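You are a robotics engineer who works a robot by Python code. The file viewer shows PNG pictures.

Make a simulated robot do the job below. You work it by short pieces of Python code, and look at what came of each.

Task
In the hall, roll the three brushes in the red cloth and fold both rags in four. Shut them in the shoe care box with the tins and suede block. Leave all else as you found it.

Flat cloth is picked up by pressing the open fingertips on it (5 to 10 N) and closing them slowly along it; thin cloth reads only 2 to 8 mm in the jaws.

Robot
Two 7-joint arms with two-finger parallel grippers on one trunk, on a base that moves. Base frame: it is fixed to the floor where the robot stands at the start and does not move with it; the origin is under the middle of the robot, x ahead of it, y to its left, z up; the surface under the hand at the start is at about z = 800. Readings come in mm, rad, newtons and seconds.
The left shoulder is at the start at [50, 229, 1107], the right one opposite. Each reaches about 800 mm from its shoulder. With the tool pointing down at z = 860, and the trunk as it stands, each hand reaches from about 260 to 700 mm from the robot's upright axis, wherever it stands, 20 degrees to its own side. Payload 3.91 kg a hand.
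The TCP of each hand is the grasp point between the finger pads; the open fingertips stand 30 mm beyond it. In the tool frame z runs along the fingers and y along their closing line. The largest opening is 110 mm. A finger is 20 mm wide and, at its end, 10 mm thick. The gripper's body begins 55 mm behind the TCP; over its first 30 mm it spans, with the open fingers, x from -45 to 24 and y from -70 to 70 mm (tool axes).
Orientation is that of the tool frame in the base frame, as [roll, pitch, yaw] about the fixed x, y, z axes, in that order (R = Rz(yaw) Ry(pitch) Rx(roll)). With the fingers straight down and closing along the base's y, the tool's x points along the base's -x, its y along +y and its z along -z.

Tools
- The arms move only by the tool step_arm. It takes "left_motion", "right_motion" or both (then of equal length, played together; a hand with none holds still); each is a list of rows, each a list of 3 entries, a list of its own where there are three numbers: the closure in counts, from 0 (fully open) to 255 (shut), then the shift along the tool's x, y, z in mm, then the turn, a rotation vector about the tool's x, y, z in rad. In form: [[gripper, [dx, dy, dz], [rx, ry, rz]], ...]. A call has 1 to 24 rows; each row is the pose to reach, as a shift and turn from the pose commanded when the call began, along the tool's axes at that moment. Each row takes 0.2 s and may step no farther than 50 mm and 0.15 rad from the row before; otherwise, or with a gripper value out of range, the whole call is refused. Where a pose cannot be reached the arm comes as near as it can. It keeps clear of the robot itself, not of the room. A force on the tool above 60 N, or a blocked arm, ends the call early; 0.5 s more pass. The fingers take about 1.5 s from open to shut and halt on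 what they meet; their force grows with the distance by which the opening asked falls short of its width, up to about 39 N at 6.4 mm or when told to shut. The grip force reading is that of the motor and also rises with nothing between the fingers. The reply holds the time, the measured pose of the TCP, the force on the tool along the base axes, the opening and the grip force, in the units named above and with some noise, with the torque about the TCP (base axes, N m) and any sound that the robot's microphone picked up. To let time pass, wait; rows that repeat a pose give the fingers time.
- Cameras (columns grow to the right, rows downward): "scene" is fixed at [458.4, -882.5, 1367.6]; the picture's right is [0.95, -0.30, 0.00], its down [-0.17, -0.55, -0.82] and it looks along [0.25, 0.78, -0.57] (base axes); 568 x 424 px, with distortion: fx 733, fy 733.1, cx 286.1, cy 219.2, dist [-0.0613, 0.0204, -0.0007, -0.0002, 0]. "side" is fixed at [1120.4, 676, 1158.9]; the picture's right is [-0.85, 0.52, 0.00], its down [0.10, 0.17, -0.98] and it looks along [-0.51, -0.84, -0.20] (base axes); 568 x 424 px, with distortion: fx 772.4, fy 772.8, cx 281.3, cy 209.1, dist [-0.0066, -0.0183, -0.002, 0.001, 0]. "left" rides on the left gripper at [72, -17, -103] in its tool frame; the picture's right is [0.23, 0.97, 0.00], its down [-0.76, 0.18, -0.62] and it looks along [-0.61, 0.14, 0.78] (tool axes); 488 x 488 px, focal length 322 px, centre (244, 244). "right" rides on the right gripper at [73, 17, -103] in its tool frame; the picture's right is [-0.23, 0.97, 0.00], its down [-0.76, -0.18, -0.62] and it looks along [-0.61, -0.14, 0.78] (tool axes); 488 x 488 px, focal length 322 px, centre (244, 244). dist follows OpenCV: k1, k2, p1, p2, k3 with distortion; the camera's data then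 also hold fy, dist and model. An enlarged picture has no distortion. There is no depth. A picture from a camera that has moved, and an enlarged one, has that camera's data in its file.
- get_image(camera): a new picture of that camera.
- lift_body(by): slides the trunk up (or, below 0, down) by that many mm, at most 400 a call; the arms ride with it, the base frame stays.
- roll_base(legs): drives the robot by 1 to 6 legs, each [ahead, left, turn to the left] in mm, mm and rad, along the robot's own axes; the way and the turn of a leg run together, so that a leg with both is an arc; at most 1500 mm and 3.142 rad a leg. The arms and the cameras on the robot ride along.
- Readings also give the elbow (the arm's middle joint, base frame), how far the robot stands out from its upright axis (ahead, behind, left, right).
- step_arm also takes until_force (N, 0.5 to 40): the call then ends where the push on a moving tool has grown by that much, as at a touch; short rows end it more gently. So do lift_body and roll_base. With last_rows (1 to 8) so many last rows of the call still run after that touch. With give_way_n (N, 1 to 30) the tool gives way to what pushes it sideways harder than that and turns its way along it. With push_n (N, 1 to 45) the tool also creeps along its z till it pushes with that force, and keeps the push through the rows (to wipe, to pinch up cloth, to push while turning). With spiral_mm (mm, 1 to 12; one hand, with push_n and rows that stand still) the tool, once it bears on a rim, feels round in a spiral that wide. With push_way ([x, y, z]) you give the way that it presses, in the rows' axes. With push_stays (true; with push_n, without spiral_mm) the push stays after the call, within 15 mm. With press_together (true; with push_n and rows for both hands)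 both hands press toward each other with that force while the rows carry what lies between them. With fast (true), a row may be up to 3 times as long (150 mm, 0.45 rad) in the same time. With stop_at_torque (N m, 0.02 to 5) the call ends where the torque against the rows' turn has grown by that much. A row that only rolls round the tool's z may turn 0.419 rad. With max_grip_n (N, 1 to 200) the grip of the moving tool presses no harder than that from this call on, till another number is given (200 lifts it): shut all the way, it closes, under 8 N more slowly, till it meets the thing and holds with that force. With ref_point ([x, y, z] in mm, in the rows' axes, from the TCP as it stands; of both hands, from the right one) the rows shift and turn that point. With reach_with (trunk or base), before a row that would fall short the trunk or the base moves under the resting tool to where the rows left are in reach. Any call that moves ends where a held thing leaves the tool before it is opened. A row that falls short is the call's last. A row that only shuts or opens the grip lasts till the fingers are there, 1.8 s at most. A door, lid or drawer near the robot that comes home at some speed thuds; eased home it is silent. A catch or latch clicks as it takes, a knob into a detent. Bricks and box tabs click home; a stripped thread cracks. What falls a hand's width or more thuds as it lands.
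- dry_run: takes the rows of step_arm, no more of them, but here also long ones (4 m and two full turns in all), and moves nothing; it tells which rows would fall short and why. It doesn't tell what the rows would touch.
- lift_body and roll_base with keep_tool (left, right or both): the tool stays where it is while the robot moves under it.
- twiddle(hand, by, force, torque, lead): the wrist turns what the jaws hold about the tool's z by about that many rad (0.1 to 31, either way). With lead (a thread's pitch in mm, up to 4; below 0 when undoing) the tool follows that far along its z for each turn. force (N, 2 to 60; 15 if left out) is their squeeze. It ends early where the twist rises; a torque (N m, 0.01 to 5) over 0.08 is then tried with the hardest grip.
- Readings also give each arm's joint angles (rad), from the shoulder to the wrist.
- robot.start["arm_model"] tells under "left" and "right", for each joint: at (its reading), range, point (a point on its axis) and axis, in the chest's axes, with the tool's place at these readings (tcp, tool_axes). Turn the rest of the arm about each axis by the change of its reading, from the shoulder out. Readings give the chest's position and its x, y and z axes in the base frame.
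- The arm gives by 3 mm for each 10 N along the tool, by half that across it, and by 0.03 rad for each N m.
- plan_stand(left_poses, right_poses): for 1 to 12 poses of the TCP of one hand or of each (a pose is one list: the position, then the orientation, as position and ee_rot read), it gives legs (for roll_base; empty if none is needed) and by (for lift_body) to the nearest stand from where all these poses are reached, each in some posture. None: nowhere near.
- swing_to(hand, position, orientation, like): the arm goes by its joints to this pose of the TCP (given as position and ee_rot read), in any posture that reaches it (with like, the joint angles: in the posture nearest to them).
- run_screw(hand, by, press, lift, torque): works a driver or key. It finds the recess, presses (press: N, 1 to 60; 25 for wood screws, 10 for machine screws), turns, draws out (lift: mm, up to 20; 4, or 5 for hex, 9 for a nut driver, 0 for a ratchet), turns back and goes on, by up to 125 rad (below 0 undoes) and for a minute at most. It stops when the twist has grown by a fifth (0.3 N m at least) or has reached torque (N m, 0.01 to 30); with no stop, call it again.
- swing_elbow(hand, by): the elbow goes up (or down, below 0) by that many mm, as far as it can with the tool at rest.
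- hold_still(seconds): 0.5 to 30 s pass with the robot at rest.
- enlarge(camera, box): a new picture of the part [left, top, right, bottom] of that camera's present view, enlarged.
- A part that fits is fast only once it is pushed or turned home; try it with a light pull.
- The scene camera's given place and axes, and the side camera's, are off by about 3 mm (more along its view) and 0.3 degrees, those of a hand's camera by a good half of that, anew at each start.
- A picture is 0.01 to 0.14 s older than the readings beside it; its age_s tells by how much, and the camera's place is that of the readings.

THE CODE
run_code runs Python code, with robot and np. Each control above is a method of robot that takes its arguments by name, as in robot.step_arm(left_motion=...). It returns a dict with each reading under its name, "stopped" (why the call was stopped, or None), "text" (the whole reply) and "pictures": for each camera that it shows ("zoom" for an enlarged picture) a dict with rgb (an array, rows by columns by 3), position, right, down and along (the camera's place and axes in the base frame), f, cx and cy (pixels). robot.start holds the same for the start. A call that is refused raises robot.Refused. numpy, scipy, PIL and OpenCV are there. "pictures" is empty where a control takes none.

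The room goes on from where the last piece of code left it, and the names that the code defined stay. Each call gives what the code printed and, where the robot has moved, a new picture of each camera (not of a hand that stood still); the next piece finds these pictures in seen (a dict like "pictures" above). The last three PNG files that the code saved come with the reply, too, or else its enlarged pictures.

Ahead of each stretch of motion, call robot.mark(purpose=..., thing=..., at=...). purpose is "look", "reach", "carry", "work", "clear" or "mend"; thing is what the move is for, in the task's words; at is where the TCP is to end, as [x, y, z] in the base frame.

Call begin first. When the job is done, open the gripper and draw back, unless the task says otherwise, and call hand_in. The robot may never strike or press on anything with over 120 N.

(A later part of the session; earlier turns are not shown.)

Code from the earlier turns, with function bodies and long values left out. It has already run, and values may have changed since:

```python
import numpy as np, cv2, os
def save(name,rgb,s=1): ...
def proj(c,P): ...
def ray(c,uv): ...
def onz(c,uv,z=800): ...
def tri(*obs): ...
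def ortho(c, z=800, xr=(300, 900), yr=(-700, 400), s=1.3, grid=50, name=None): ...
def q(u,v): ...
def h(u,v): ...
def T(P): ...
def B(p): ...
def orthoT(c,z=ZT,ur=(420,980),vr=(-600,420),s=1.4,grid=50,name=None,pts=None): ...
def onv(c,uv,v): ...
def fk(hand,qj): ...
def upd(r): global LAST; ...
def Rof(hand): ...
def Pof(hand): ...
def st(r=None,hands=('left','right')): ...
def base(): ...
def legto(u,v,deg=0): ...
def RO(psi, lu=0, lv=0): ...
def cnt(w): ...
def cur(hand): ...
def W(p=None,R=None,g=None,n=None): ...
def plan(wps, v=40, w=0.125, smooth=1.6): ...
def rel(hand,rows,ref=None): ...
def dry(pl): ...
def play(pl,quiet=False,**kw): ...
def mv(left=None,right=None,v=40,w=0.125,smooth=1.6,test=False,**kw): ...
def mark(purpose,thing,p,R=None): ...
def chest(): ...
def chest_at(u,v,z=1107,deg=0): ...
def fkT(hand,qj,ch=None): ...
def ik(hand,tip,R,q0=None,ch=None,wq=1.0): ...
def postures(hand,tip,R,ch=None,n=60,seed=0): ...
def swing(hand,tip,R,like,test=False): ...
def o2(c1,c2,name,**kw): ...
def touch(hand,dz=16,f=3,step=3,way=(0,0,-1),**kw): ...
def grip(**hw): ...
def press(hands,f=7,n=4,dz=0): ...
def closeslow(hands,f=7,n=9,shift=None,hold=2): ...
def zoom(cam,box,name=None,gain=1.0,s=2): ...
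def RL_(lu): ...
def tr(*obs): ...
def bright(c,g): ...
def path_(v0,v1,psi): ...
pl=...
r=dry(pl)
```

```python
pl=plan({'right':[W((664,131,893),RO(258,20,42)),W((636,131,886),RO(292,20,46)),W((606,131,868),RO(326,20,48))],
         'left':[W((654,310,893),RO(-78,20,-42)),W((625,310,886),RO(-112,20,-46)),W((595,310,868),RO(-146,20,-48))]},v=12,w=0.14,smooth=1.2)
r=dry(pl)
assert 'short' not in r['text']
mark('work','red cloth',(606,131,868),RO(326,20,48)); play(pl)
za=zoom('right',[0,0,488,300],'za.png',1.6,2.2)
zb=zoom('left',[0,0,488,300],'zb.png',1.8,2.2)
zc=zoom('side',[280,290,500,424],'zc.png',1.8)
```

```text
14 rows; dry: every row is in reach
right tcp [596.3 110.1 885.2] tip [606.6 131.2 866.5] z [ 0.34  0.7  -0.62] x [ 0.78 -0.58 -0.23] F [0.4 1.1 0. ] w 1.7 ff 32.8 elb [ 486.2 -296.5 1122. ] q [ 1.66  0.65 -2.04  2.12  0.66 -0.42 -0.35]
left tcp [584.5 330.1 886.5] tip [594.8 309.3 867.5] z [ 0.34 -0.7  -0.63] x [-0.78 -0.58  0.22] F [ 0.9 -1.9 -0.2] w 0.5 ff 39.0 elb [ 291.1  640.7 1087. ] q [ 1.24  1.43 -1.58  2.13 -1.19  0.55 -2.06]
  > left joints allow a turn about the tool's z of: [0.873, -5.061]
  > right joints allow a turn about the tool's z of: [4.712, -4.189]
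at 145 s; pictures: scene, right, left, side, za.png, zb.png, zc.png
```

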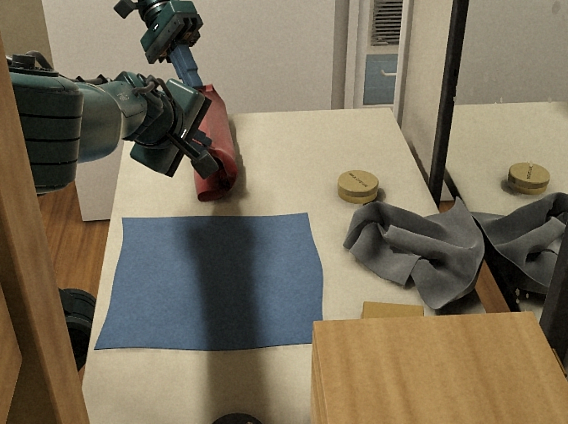

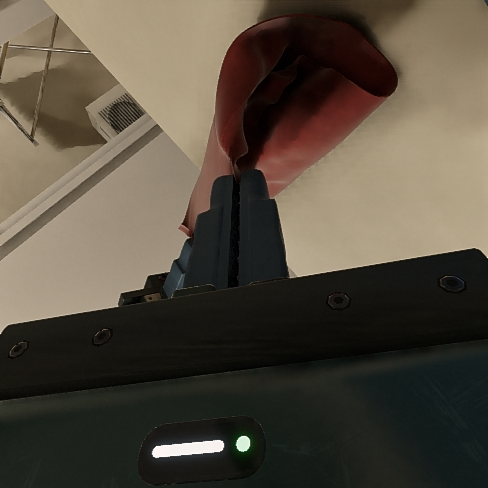

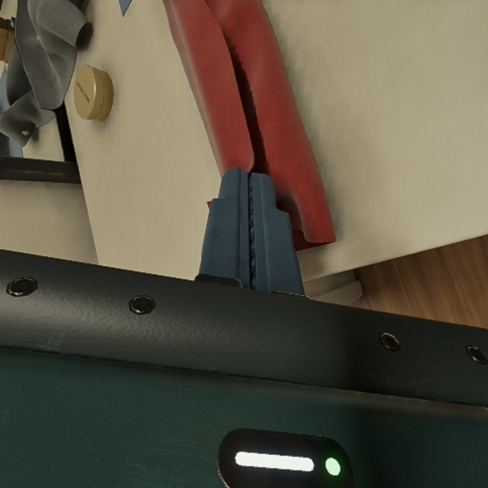

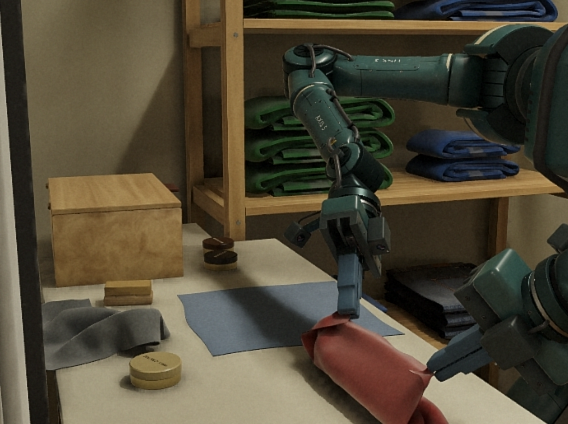

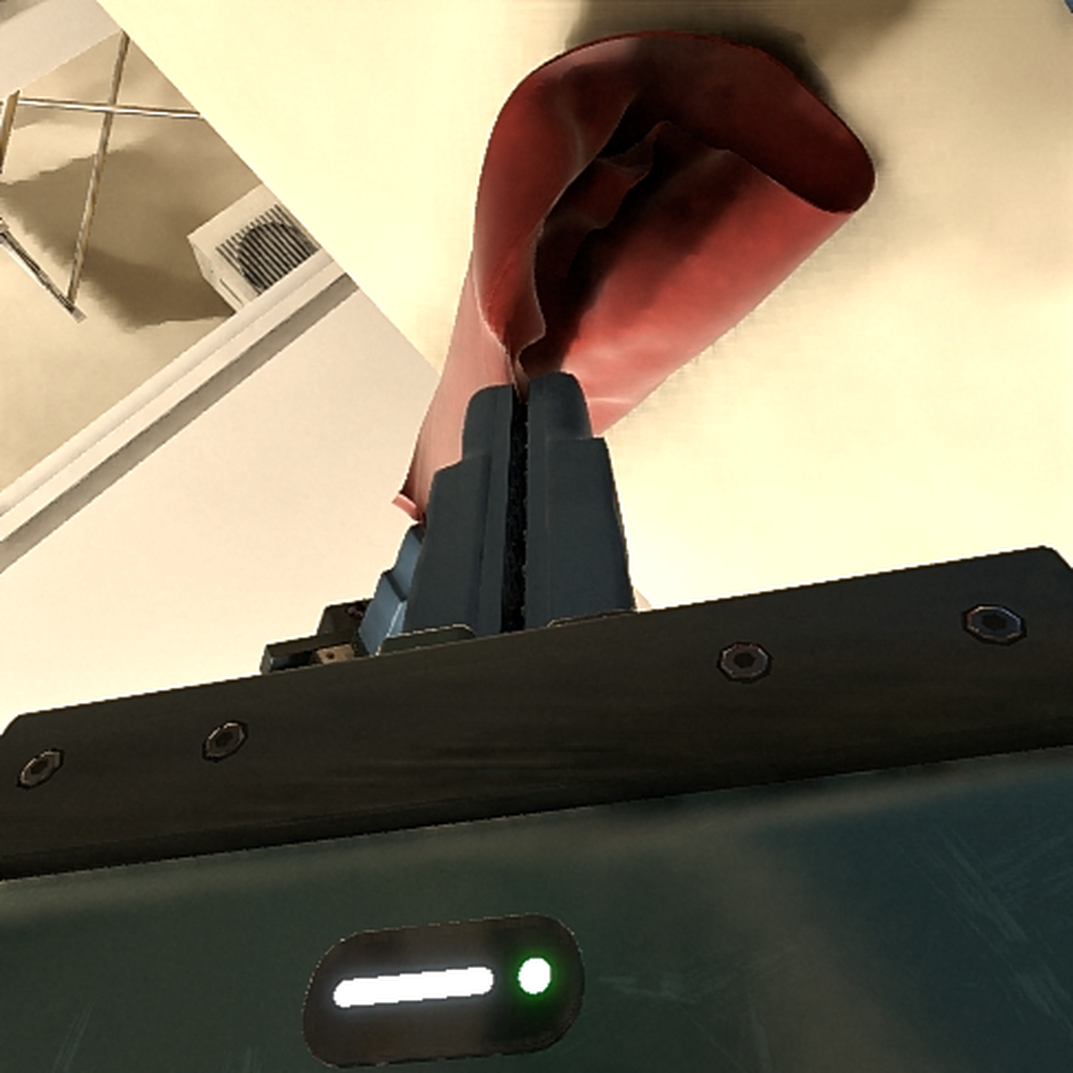

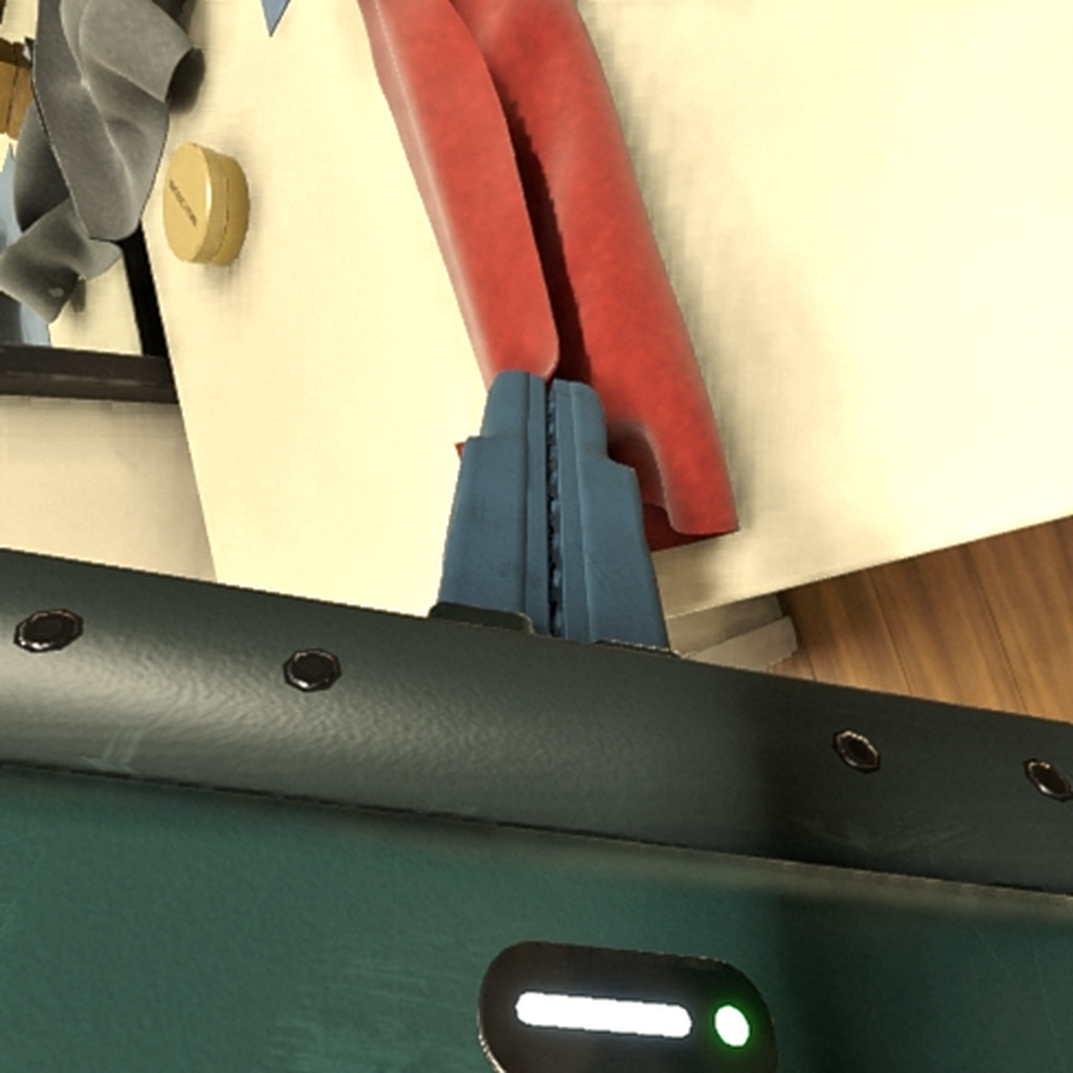

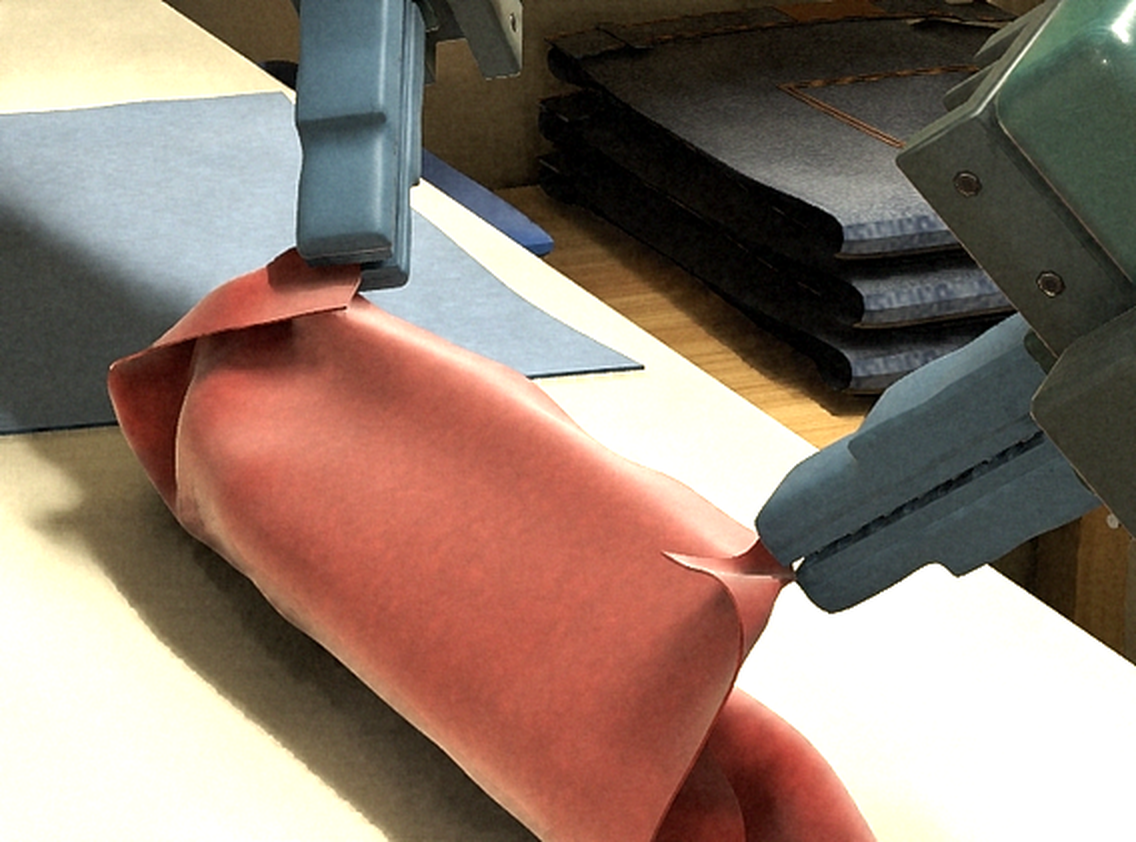

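```python
pl=plan({'right':[W((588,131,855),RO(342,20,47)),W((574,131,836),RO(356,20,45))],
         'left':[W((577,309,855),RO(-162,20,-47)),W((563,309,836),RO(-176,20,-45))]},v=9,w=0.12,smooth=1.0)
r=dry(pl)
assert 'short' not in r['text']
mark('work','red cloth',(574,131,836),RO(356,20,45)); play(pl)
za=zoom('right',[100,0,440,260],'za.png',1.6,2.2)
zb=zoom('left',[60,0,420,280],'zb.png',1.8,2.2)
zc=zoom('side',[290,300,510,424],'zc.png',1.8)
```

```text
7 rows; dry: every row is in reach
right tcp [563.9 110.6 856.8] tip [574.2 130.5 836.8] z [ 0.34  0.66 -0.67] x [ 0.94 -0.29  0.19] F [ 0.5 -0.1  0.2] w 1.7 ff 32.7 elb [ 495.8 -279.  1127. ] q [ 1.68  0.59 -2.16  2.19  0.41 -0.5  -0.6 ]
left tcp [552.4 329.8 855.9] tip [562.7 309.7 836.1] z [ 0.34 -0.67 -0.66] x [-0.94 -0.29 -0.19] F [ 0.9 -0.6  0. ] w 0.5 ff 39.1 elb [ 276.1  643.5 1086.2] q [ 1.15  1.47 -1.6   2.21 -1.36  0.47 -2.51]
  > left joints allow a turn about the tool's z of: [0.524, -5.411]
  > right joints allow a turn about the tool's z of: [5.236, -3.316]
at 146 s; pictures: scene, right, left, side, za.png, zb.png, zc.png
```

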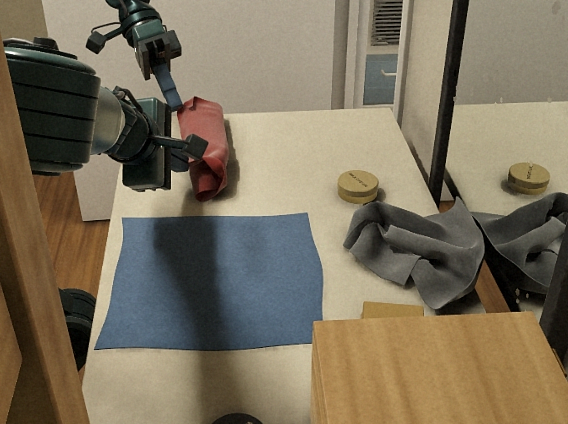

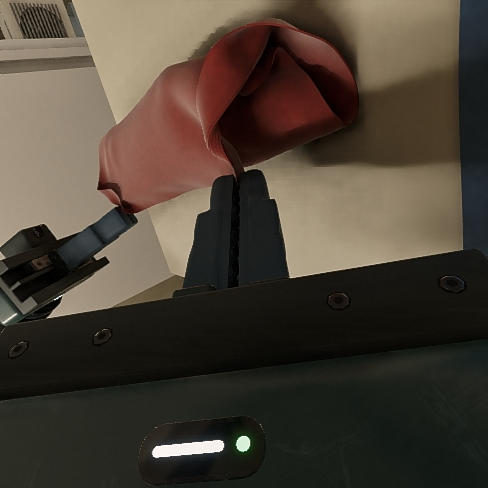

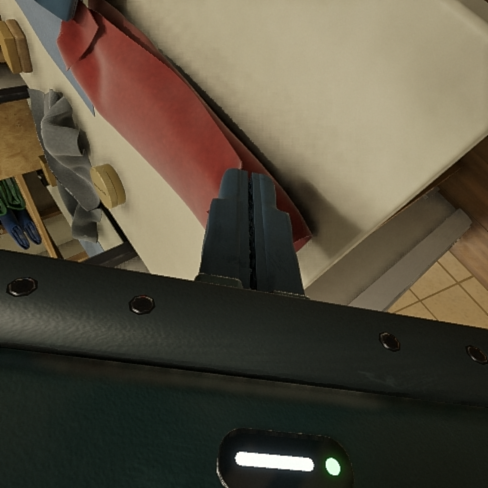

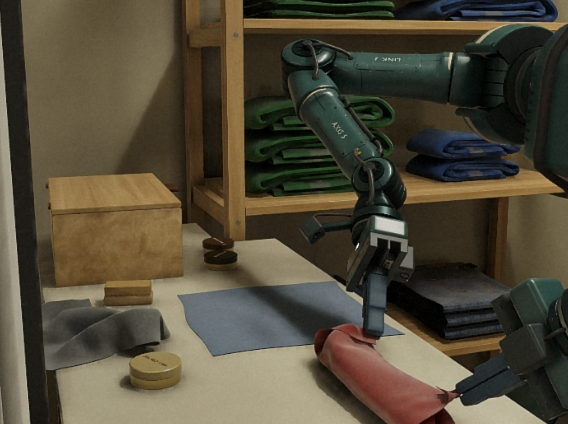

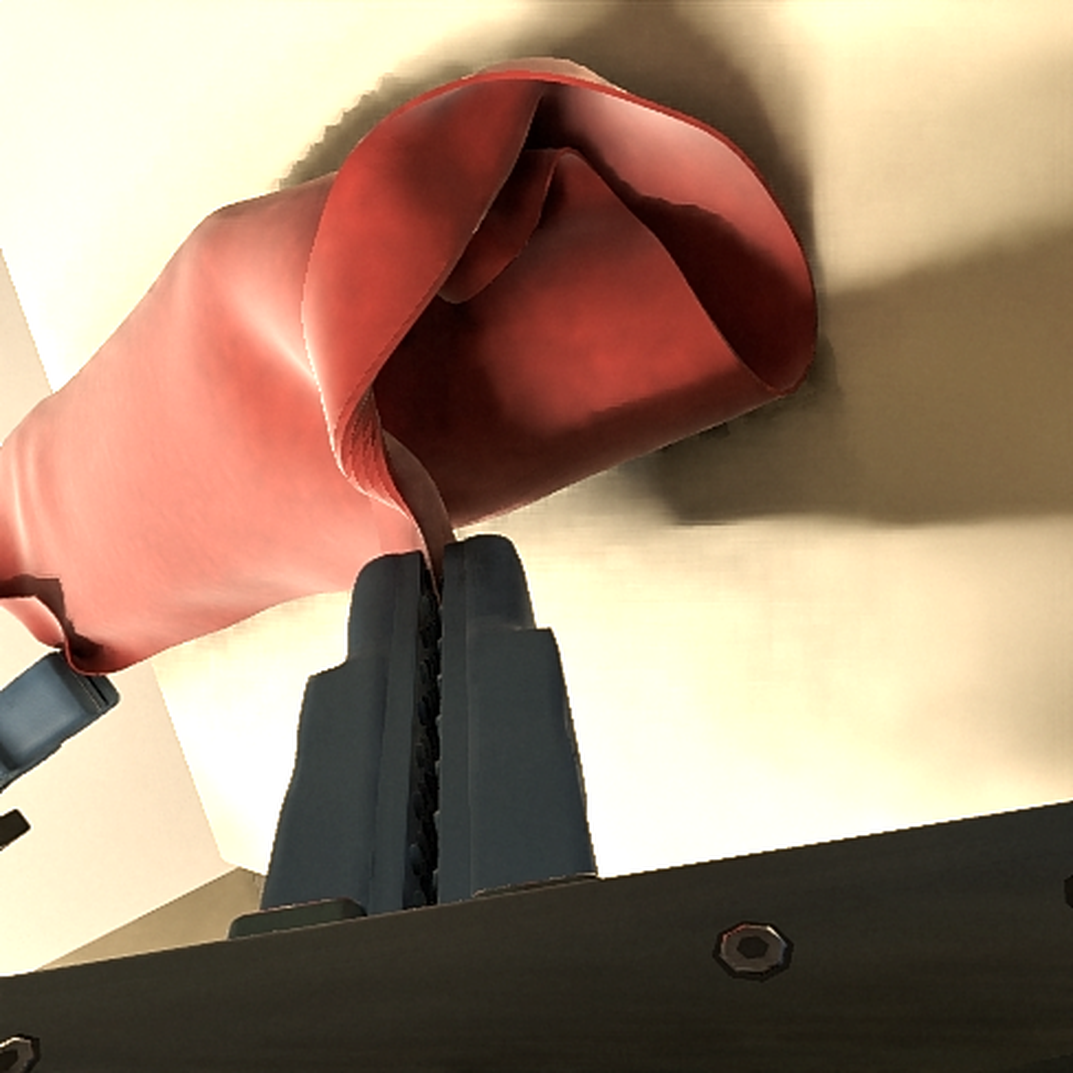

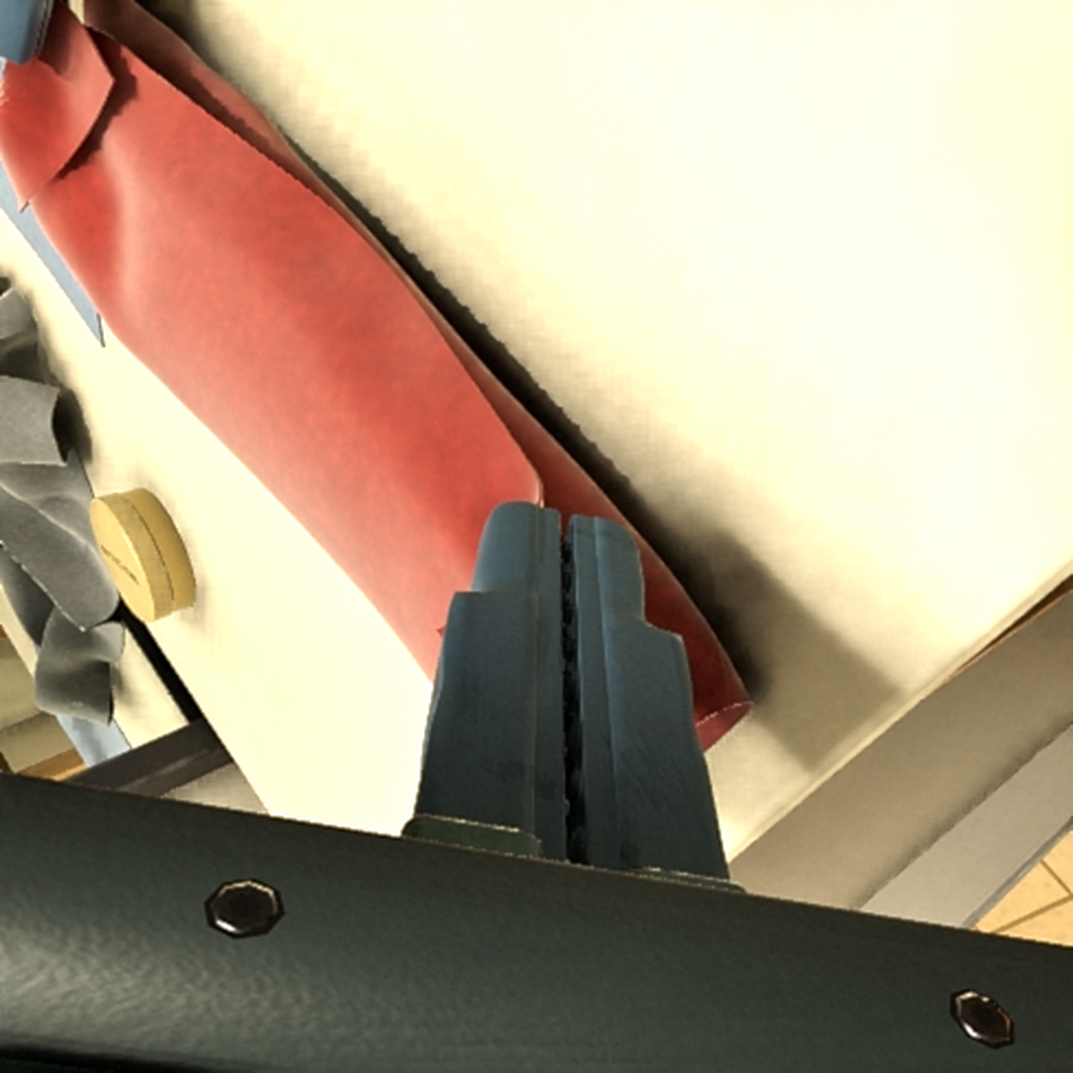

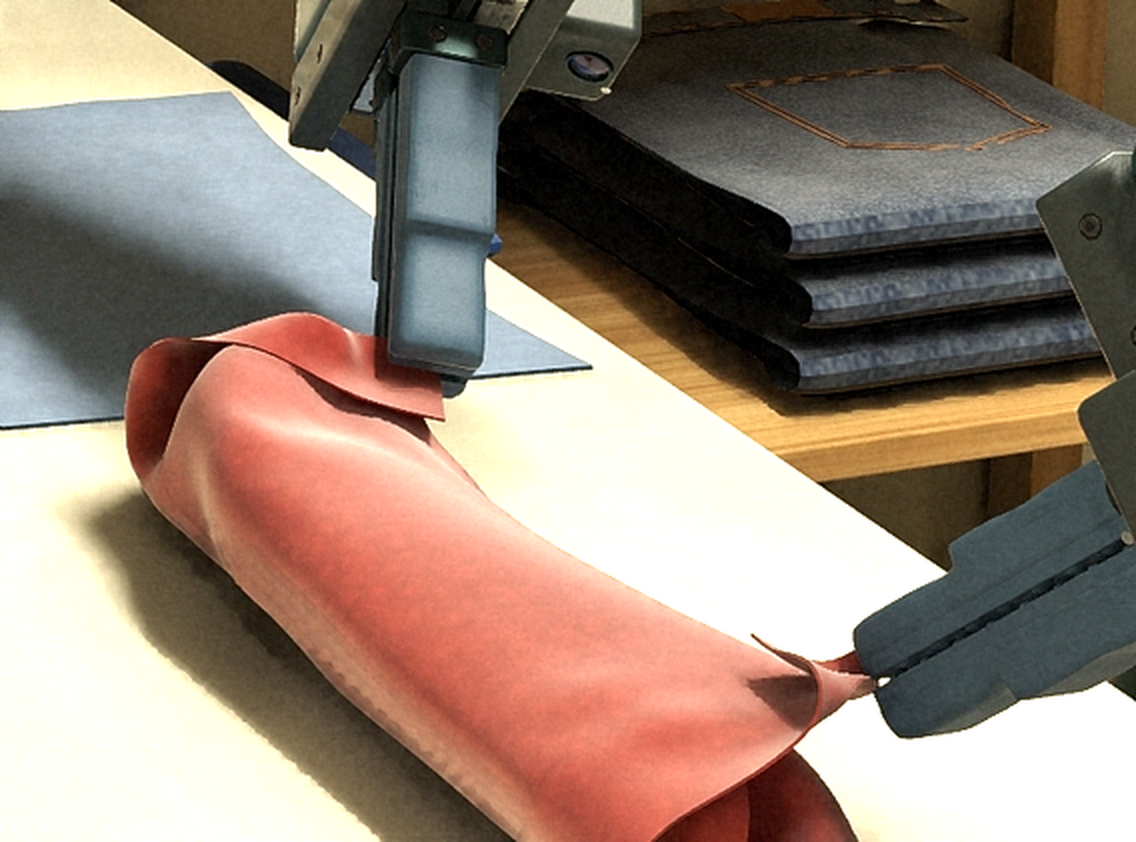

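```python
pl=plan({'right':[W((566,131,825),RO(362,21,42)),W((565,131,815),RO(366,22,39))],
         'left':[W((555,309,825),RO(-182,21,-42)),W((554,309,815),RO(-186,22,-39))]},v=6,w=0.12,smooth=1.0)
mark('work','red cloth',(565,131,815),RO(366,22,39)); play(pl)
za=zoom('right',[100,0,440,260],'za.png',1.6,2.2)
zb=zoom('scene',[150,85,270,215],'zb.png',1.3,2)
zc=zoom('side',[290,300,510,424],'zc.png',1.8)
```

```text
right tcp [553.6 113.8 836.4] tip [564.9 131.3 814.8] z [ 0.38  0.58 -0.72] x [ 0.92 -0.16  0.36] F [ 0.4 -0.   0.3] w 1.7 ff 32.7 elb [ 512.2 -245.9 1138.8] q [ 1.73  0.46 -2.24  2.2   0.35 -0.63 -0.65]
left tcp [542.9 326.3 837.4] tip [554.2 308.9 815.7] z [ 0.37 -0.58 -0.72] x [-0.92 -0.16 -0.35] F [ 0.7 -0.5  0.2] w 0.5 ff 38.9 elb [ 280.5  642.4 1082. ] q [ 1.13  1.45 -1.63  2.27 -1.78  0.48 -2.33]
  > left joints allow a turn about the tool's z of: [0.698, -5.236]
  > right joints allow a turn about the tool's z of: [5.411, -2.967]
at 148 s; pictures: scene, right, left, side, za.png, zb.png, zc.png
```

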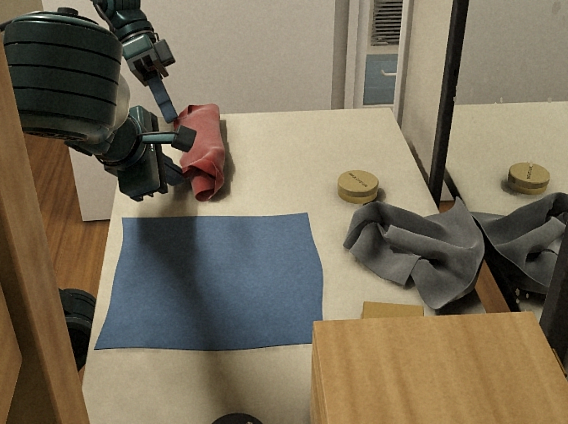

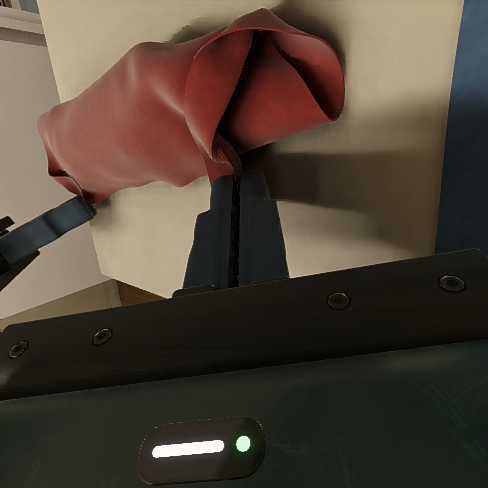

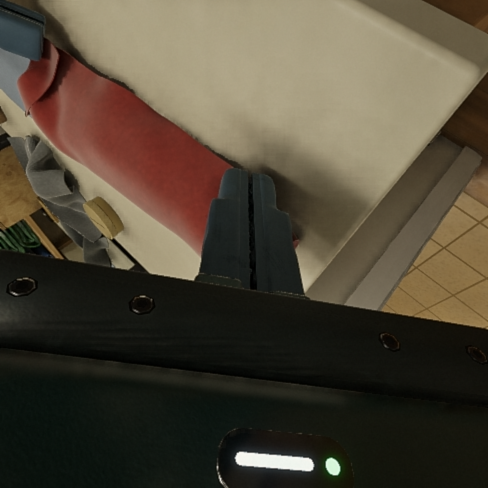

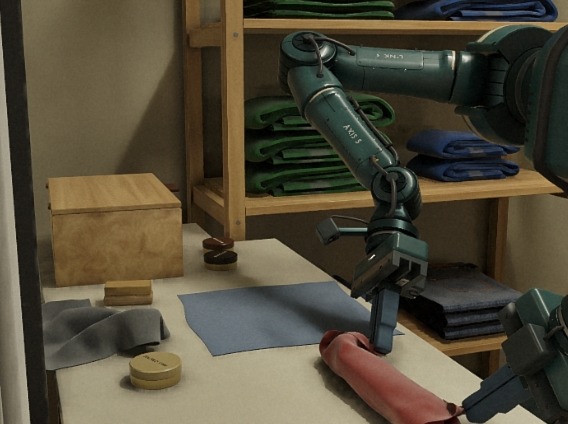

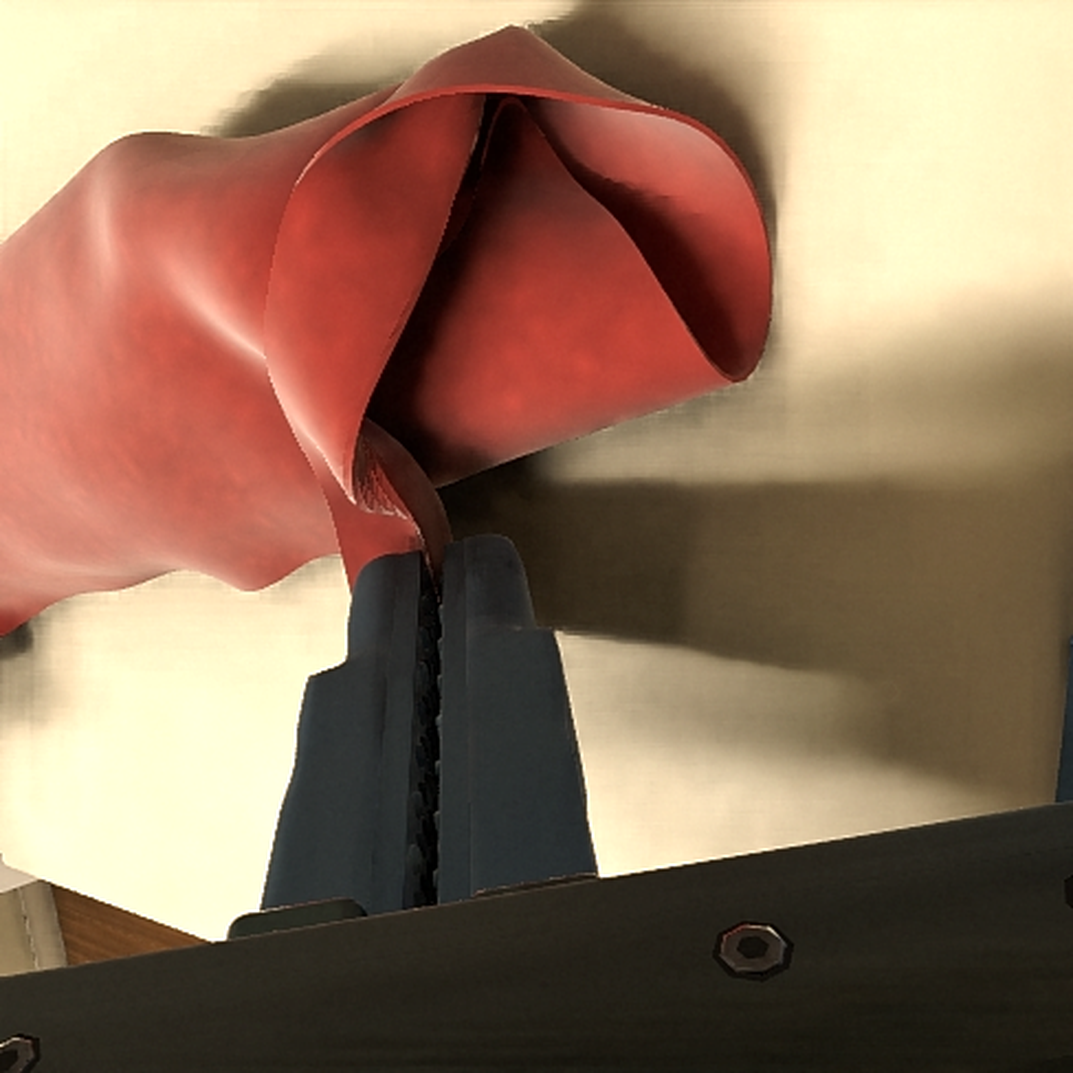

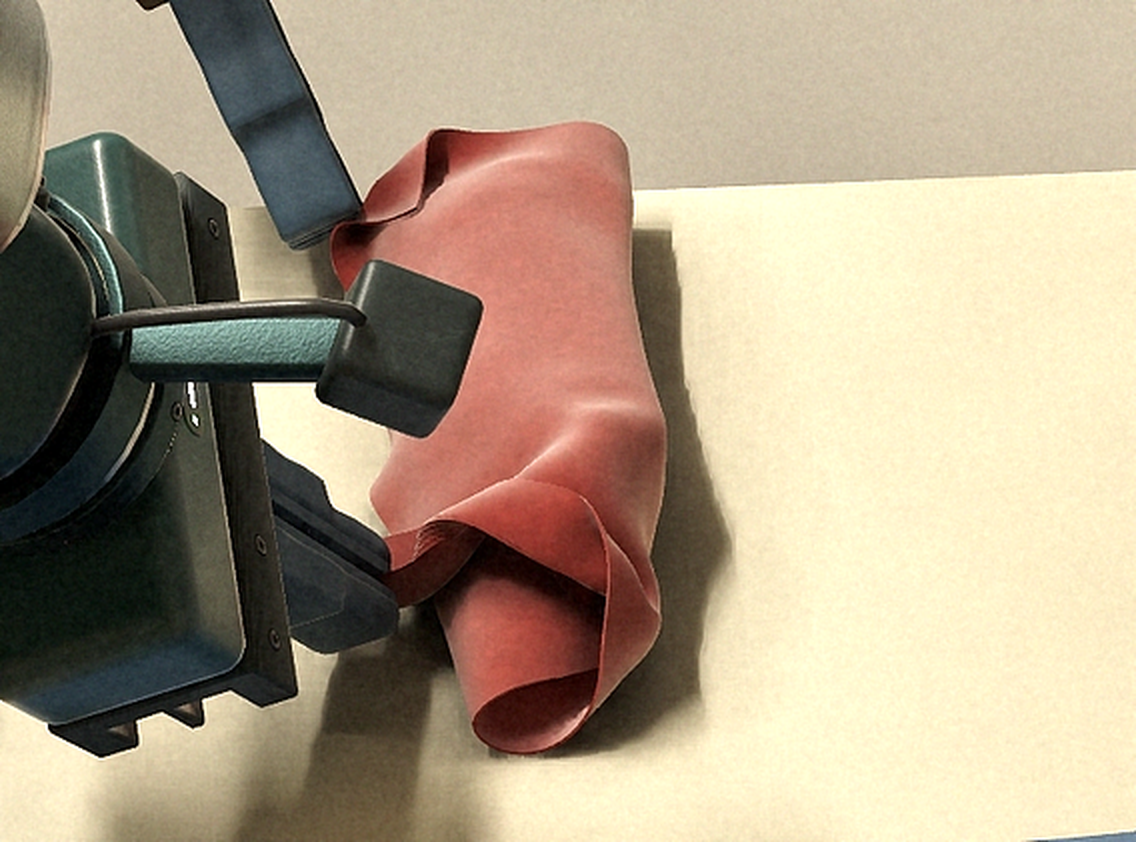

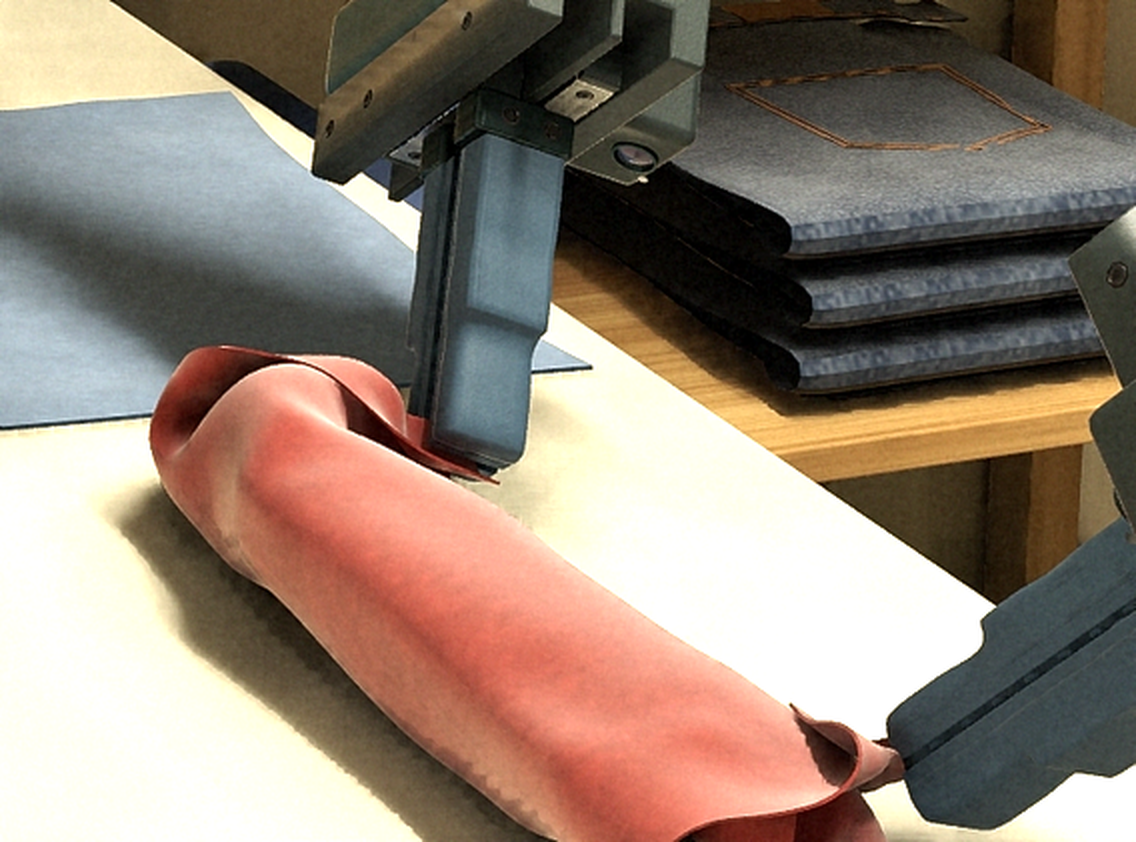

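```python
pl=plan({'right':[W((574,131,814),RO(368,23,38))],'left':[W((563,309,815),RO(-188,23,-38))]},v=5,w=0.12,smooth=0.8)
play(pl,quiet=True)
mark('clear','red cloth',(555,105,850))
pl={}
for hd,d in (('right',(-2,-2,4)),('left',(-2,2,4))):
    p,R=cur(hd); pl[hd]=[(p+np.array(d)*0.5,R,13),(p+np.array(d),R,14)]
play(pl,quiet=True)
pl=plan({'right':[W((560,110,845),RO(360,20,34))],'left':[W((548,330,846),RO(-180,20,-34))]},v=18,smooth=1.0)
play(pl)
za=zoom('right',[100,0,440,260],'za.png',1.6,2.2)
zb=zoom('scene',[150,85,270,215],'zb.png',1.3,2)
zc=zoom('side',[290,300,510,424],'zc.png',1.8)
```

```text
right tcp [549.4  93.6 868.2] tip [559.5 109.5 844.9] z [ 0.34  0.53 -0.78] x [ 0.94 -0.19  0.28] F [ 0.6  0.  -0.4] w 13.7 ff 0.1 elb [ 499.1 -250.7 1191.9] q [ 1.92  0.48 -2.3   2.27  0.6  -0.57 -0.67]
left tcp [537.7 345.7 869.3] tip [547.7 329.9 845.9] z [ 0.33 -0.53 -0.78] x [-0.94 -0.19 -0.28] F [ 0.4 -0.4 -0.1] w 13.4 ff 0.1 elb [ 263.5  646.1 1096.9] q [ 1.3   1.52 -1.66  2.31 -1.64  0.66 -2.31]
  > left joints allow a turn about the tool's z of: [0.698, -5.236]
  > right joints allow a turn about the tool's z of: [5.236, -2.967]
at 151 s; pictures: scene, right, left, side, za.png, zb.png, zc.png
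```

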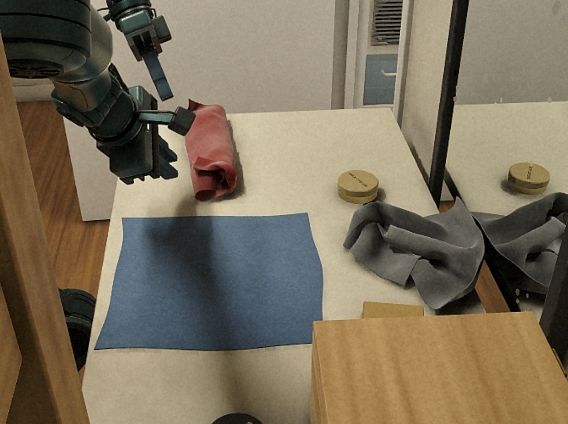

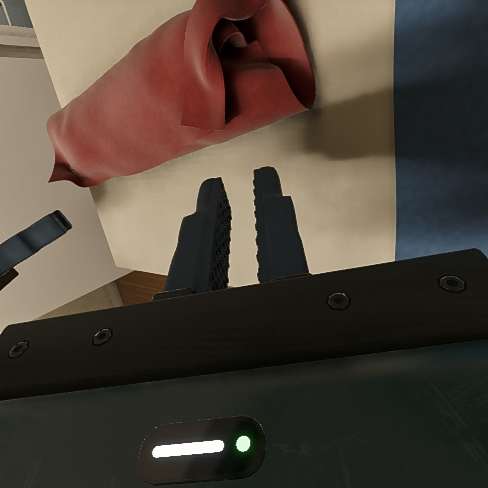

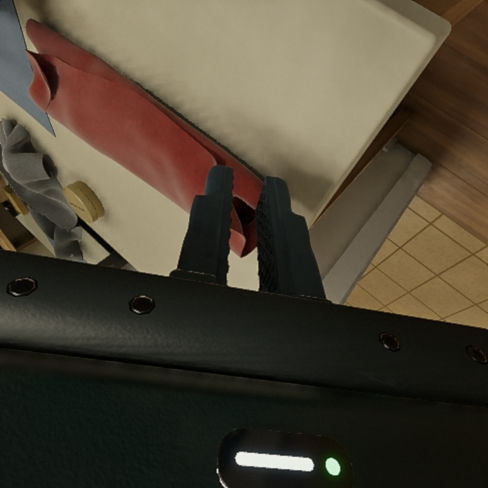

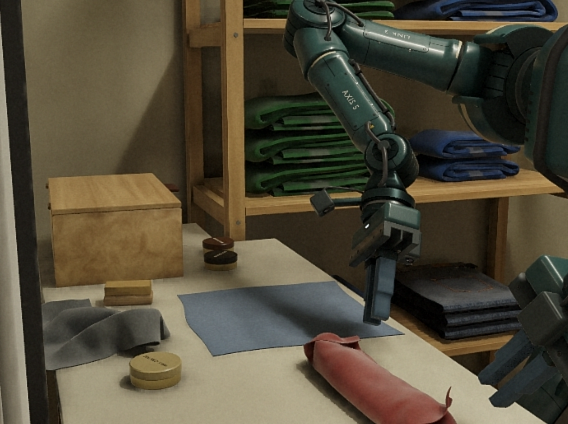

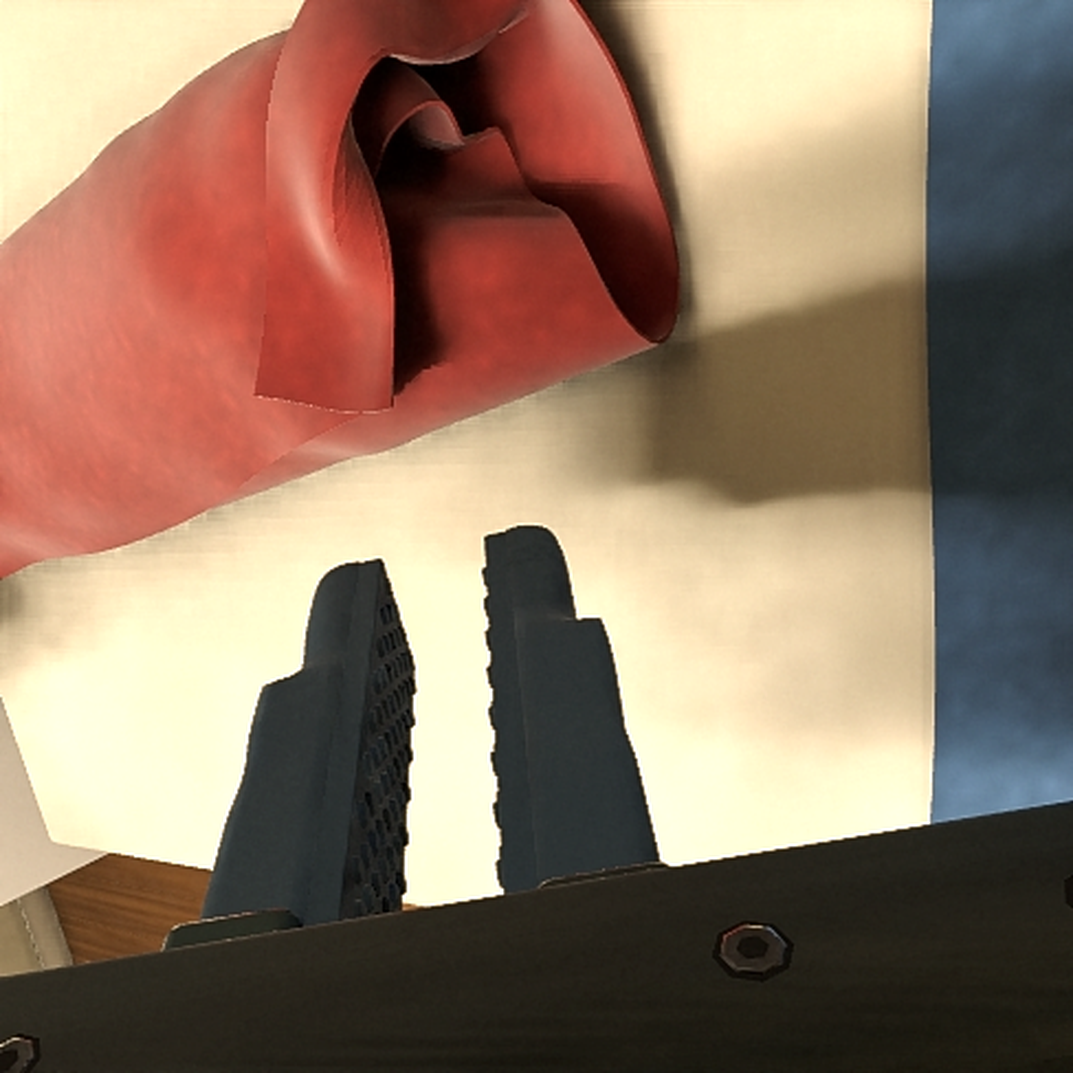

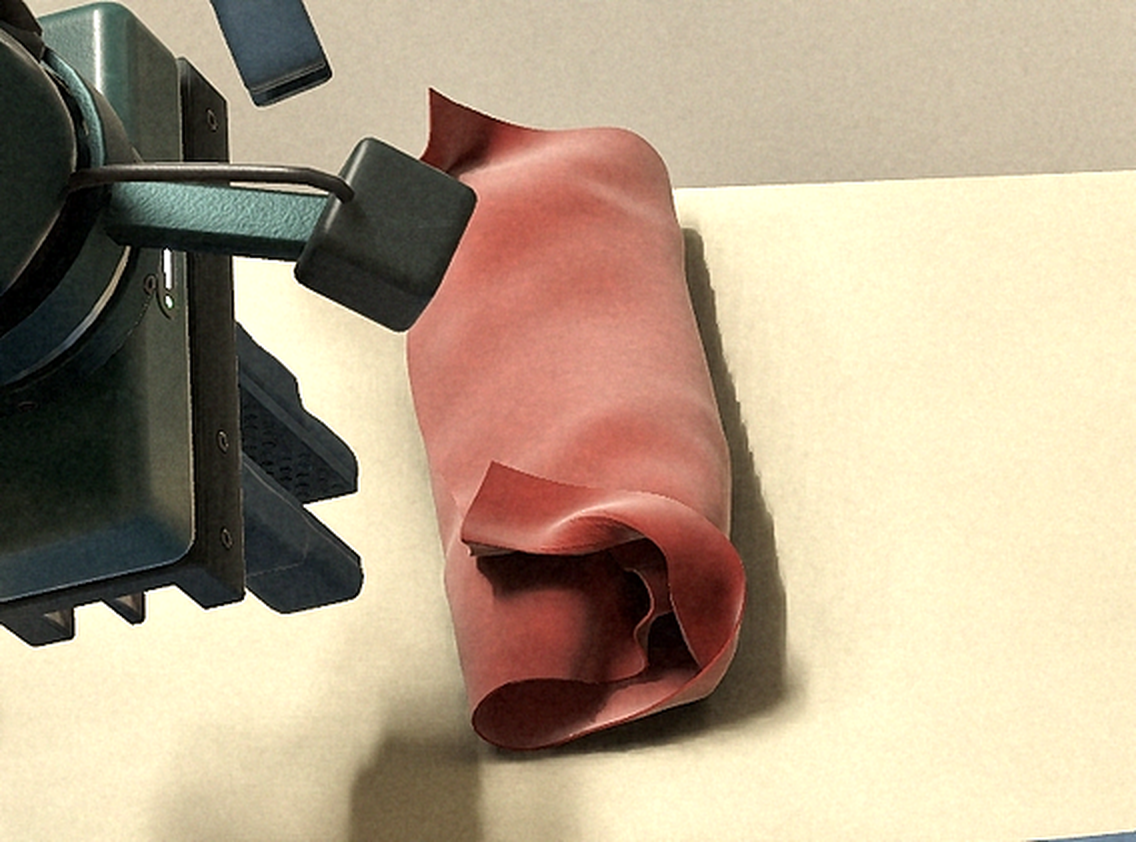

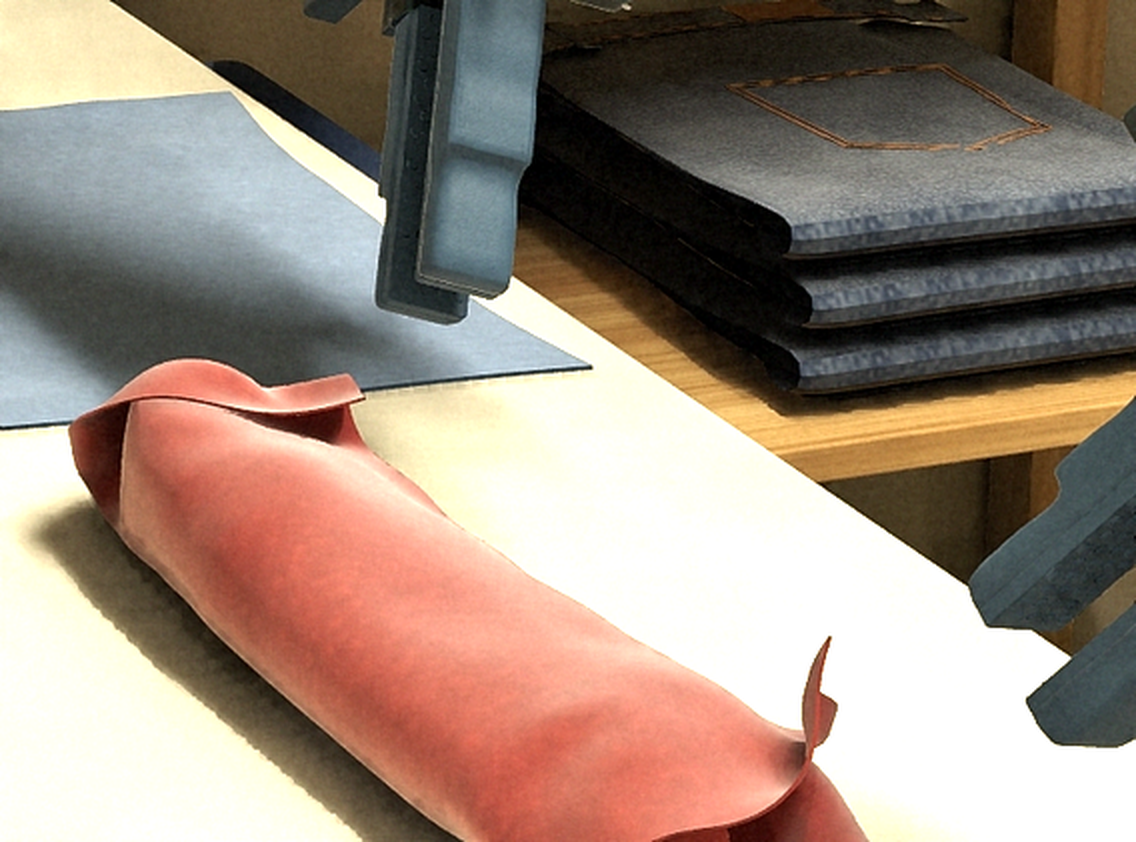

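```python
pl=plan({'right':[W((570,60,875),RO(340,14,22),25),W((604,-170,862),RO(275,0,0),40),W((606,-188,835),RO(268))],
         'left':[W((548,310,885),RO(-165,14,-22),25),W((606,70,885),RO(-98,0,0),40),W((616,36,835),RO(-92))]},v=36,w=0.135)
r=dry(pl)
assert 'short' not in r['text']
mark('reach','blue rag',(606,-188,804)); play(pl); base()
o2(bright(seen['left'],1.5),bright(seen['right'],1.4),'o1.png',a=dict(z=803,ur=(470,760),vr=(-60,110),s=3.5,grid=10),b=dict(z=803,ur=(470,760),vr=(-260,-90),s=3.5,grid=10))
```

```text
15 rows; dry: every row is in reach
right tcp [ 605.9 -187.2  866.2] tip [ 606.  -187.3  836.2] z [ 0. -0. -1.] x [-0.03 -1.    0.  ] F [ 0.3  0.6 -0.2] w 40.3 ff 0.1 elb [ 395.7 -380.1 1151.1] q [ 1.89  1.04 -2.14  1.91  1.62 -1.25 -0.72]
left tcp [616.1  36.1 863.9] tip [616.2  36.3 833.9] z [ 0.    0.01 -1.  ] x [-0.03 -1.   -0.01] F [-0.   0.1  0.2] w 39.6 ff 0.1 elb [ 538.2  324.8 1072.9] q [ 1.46  0.03 -1.61  1.4  -1.68  1.52 -0.23]
  > left joints allow a turn about the tool's z of: [2.793, -3.491]
  > right joints allow a turn about the tool's z of: [3.665, -2.269]
base [181.4 104.8   0. ] head 0.1 chest [ 179.8  107.8 1107.6] [-327.0, 176.0] [490.0, 300.0, 300.0, 560.0]
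at 155 s; pictures: scene, right, left, side, o1.png
```

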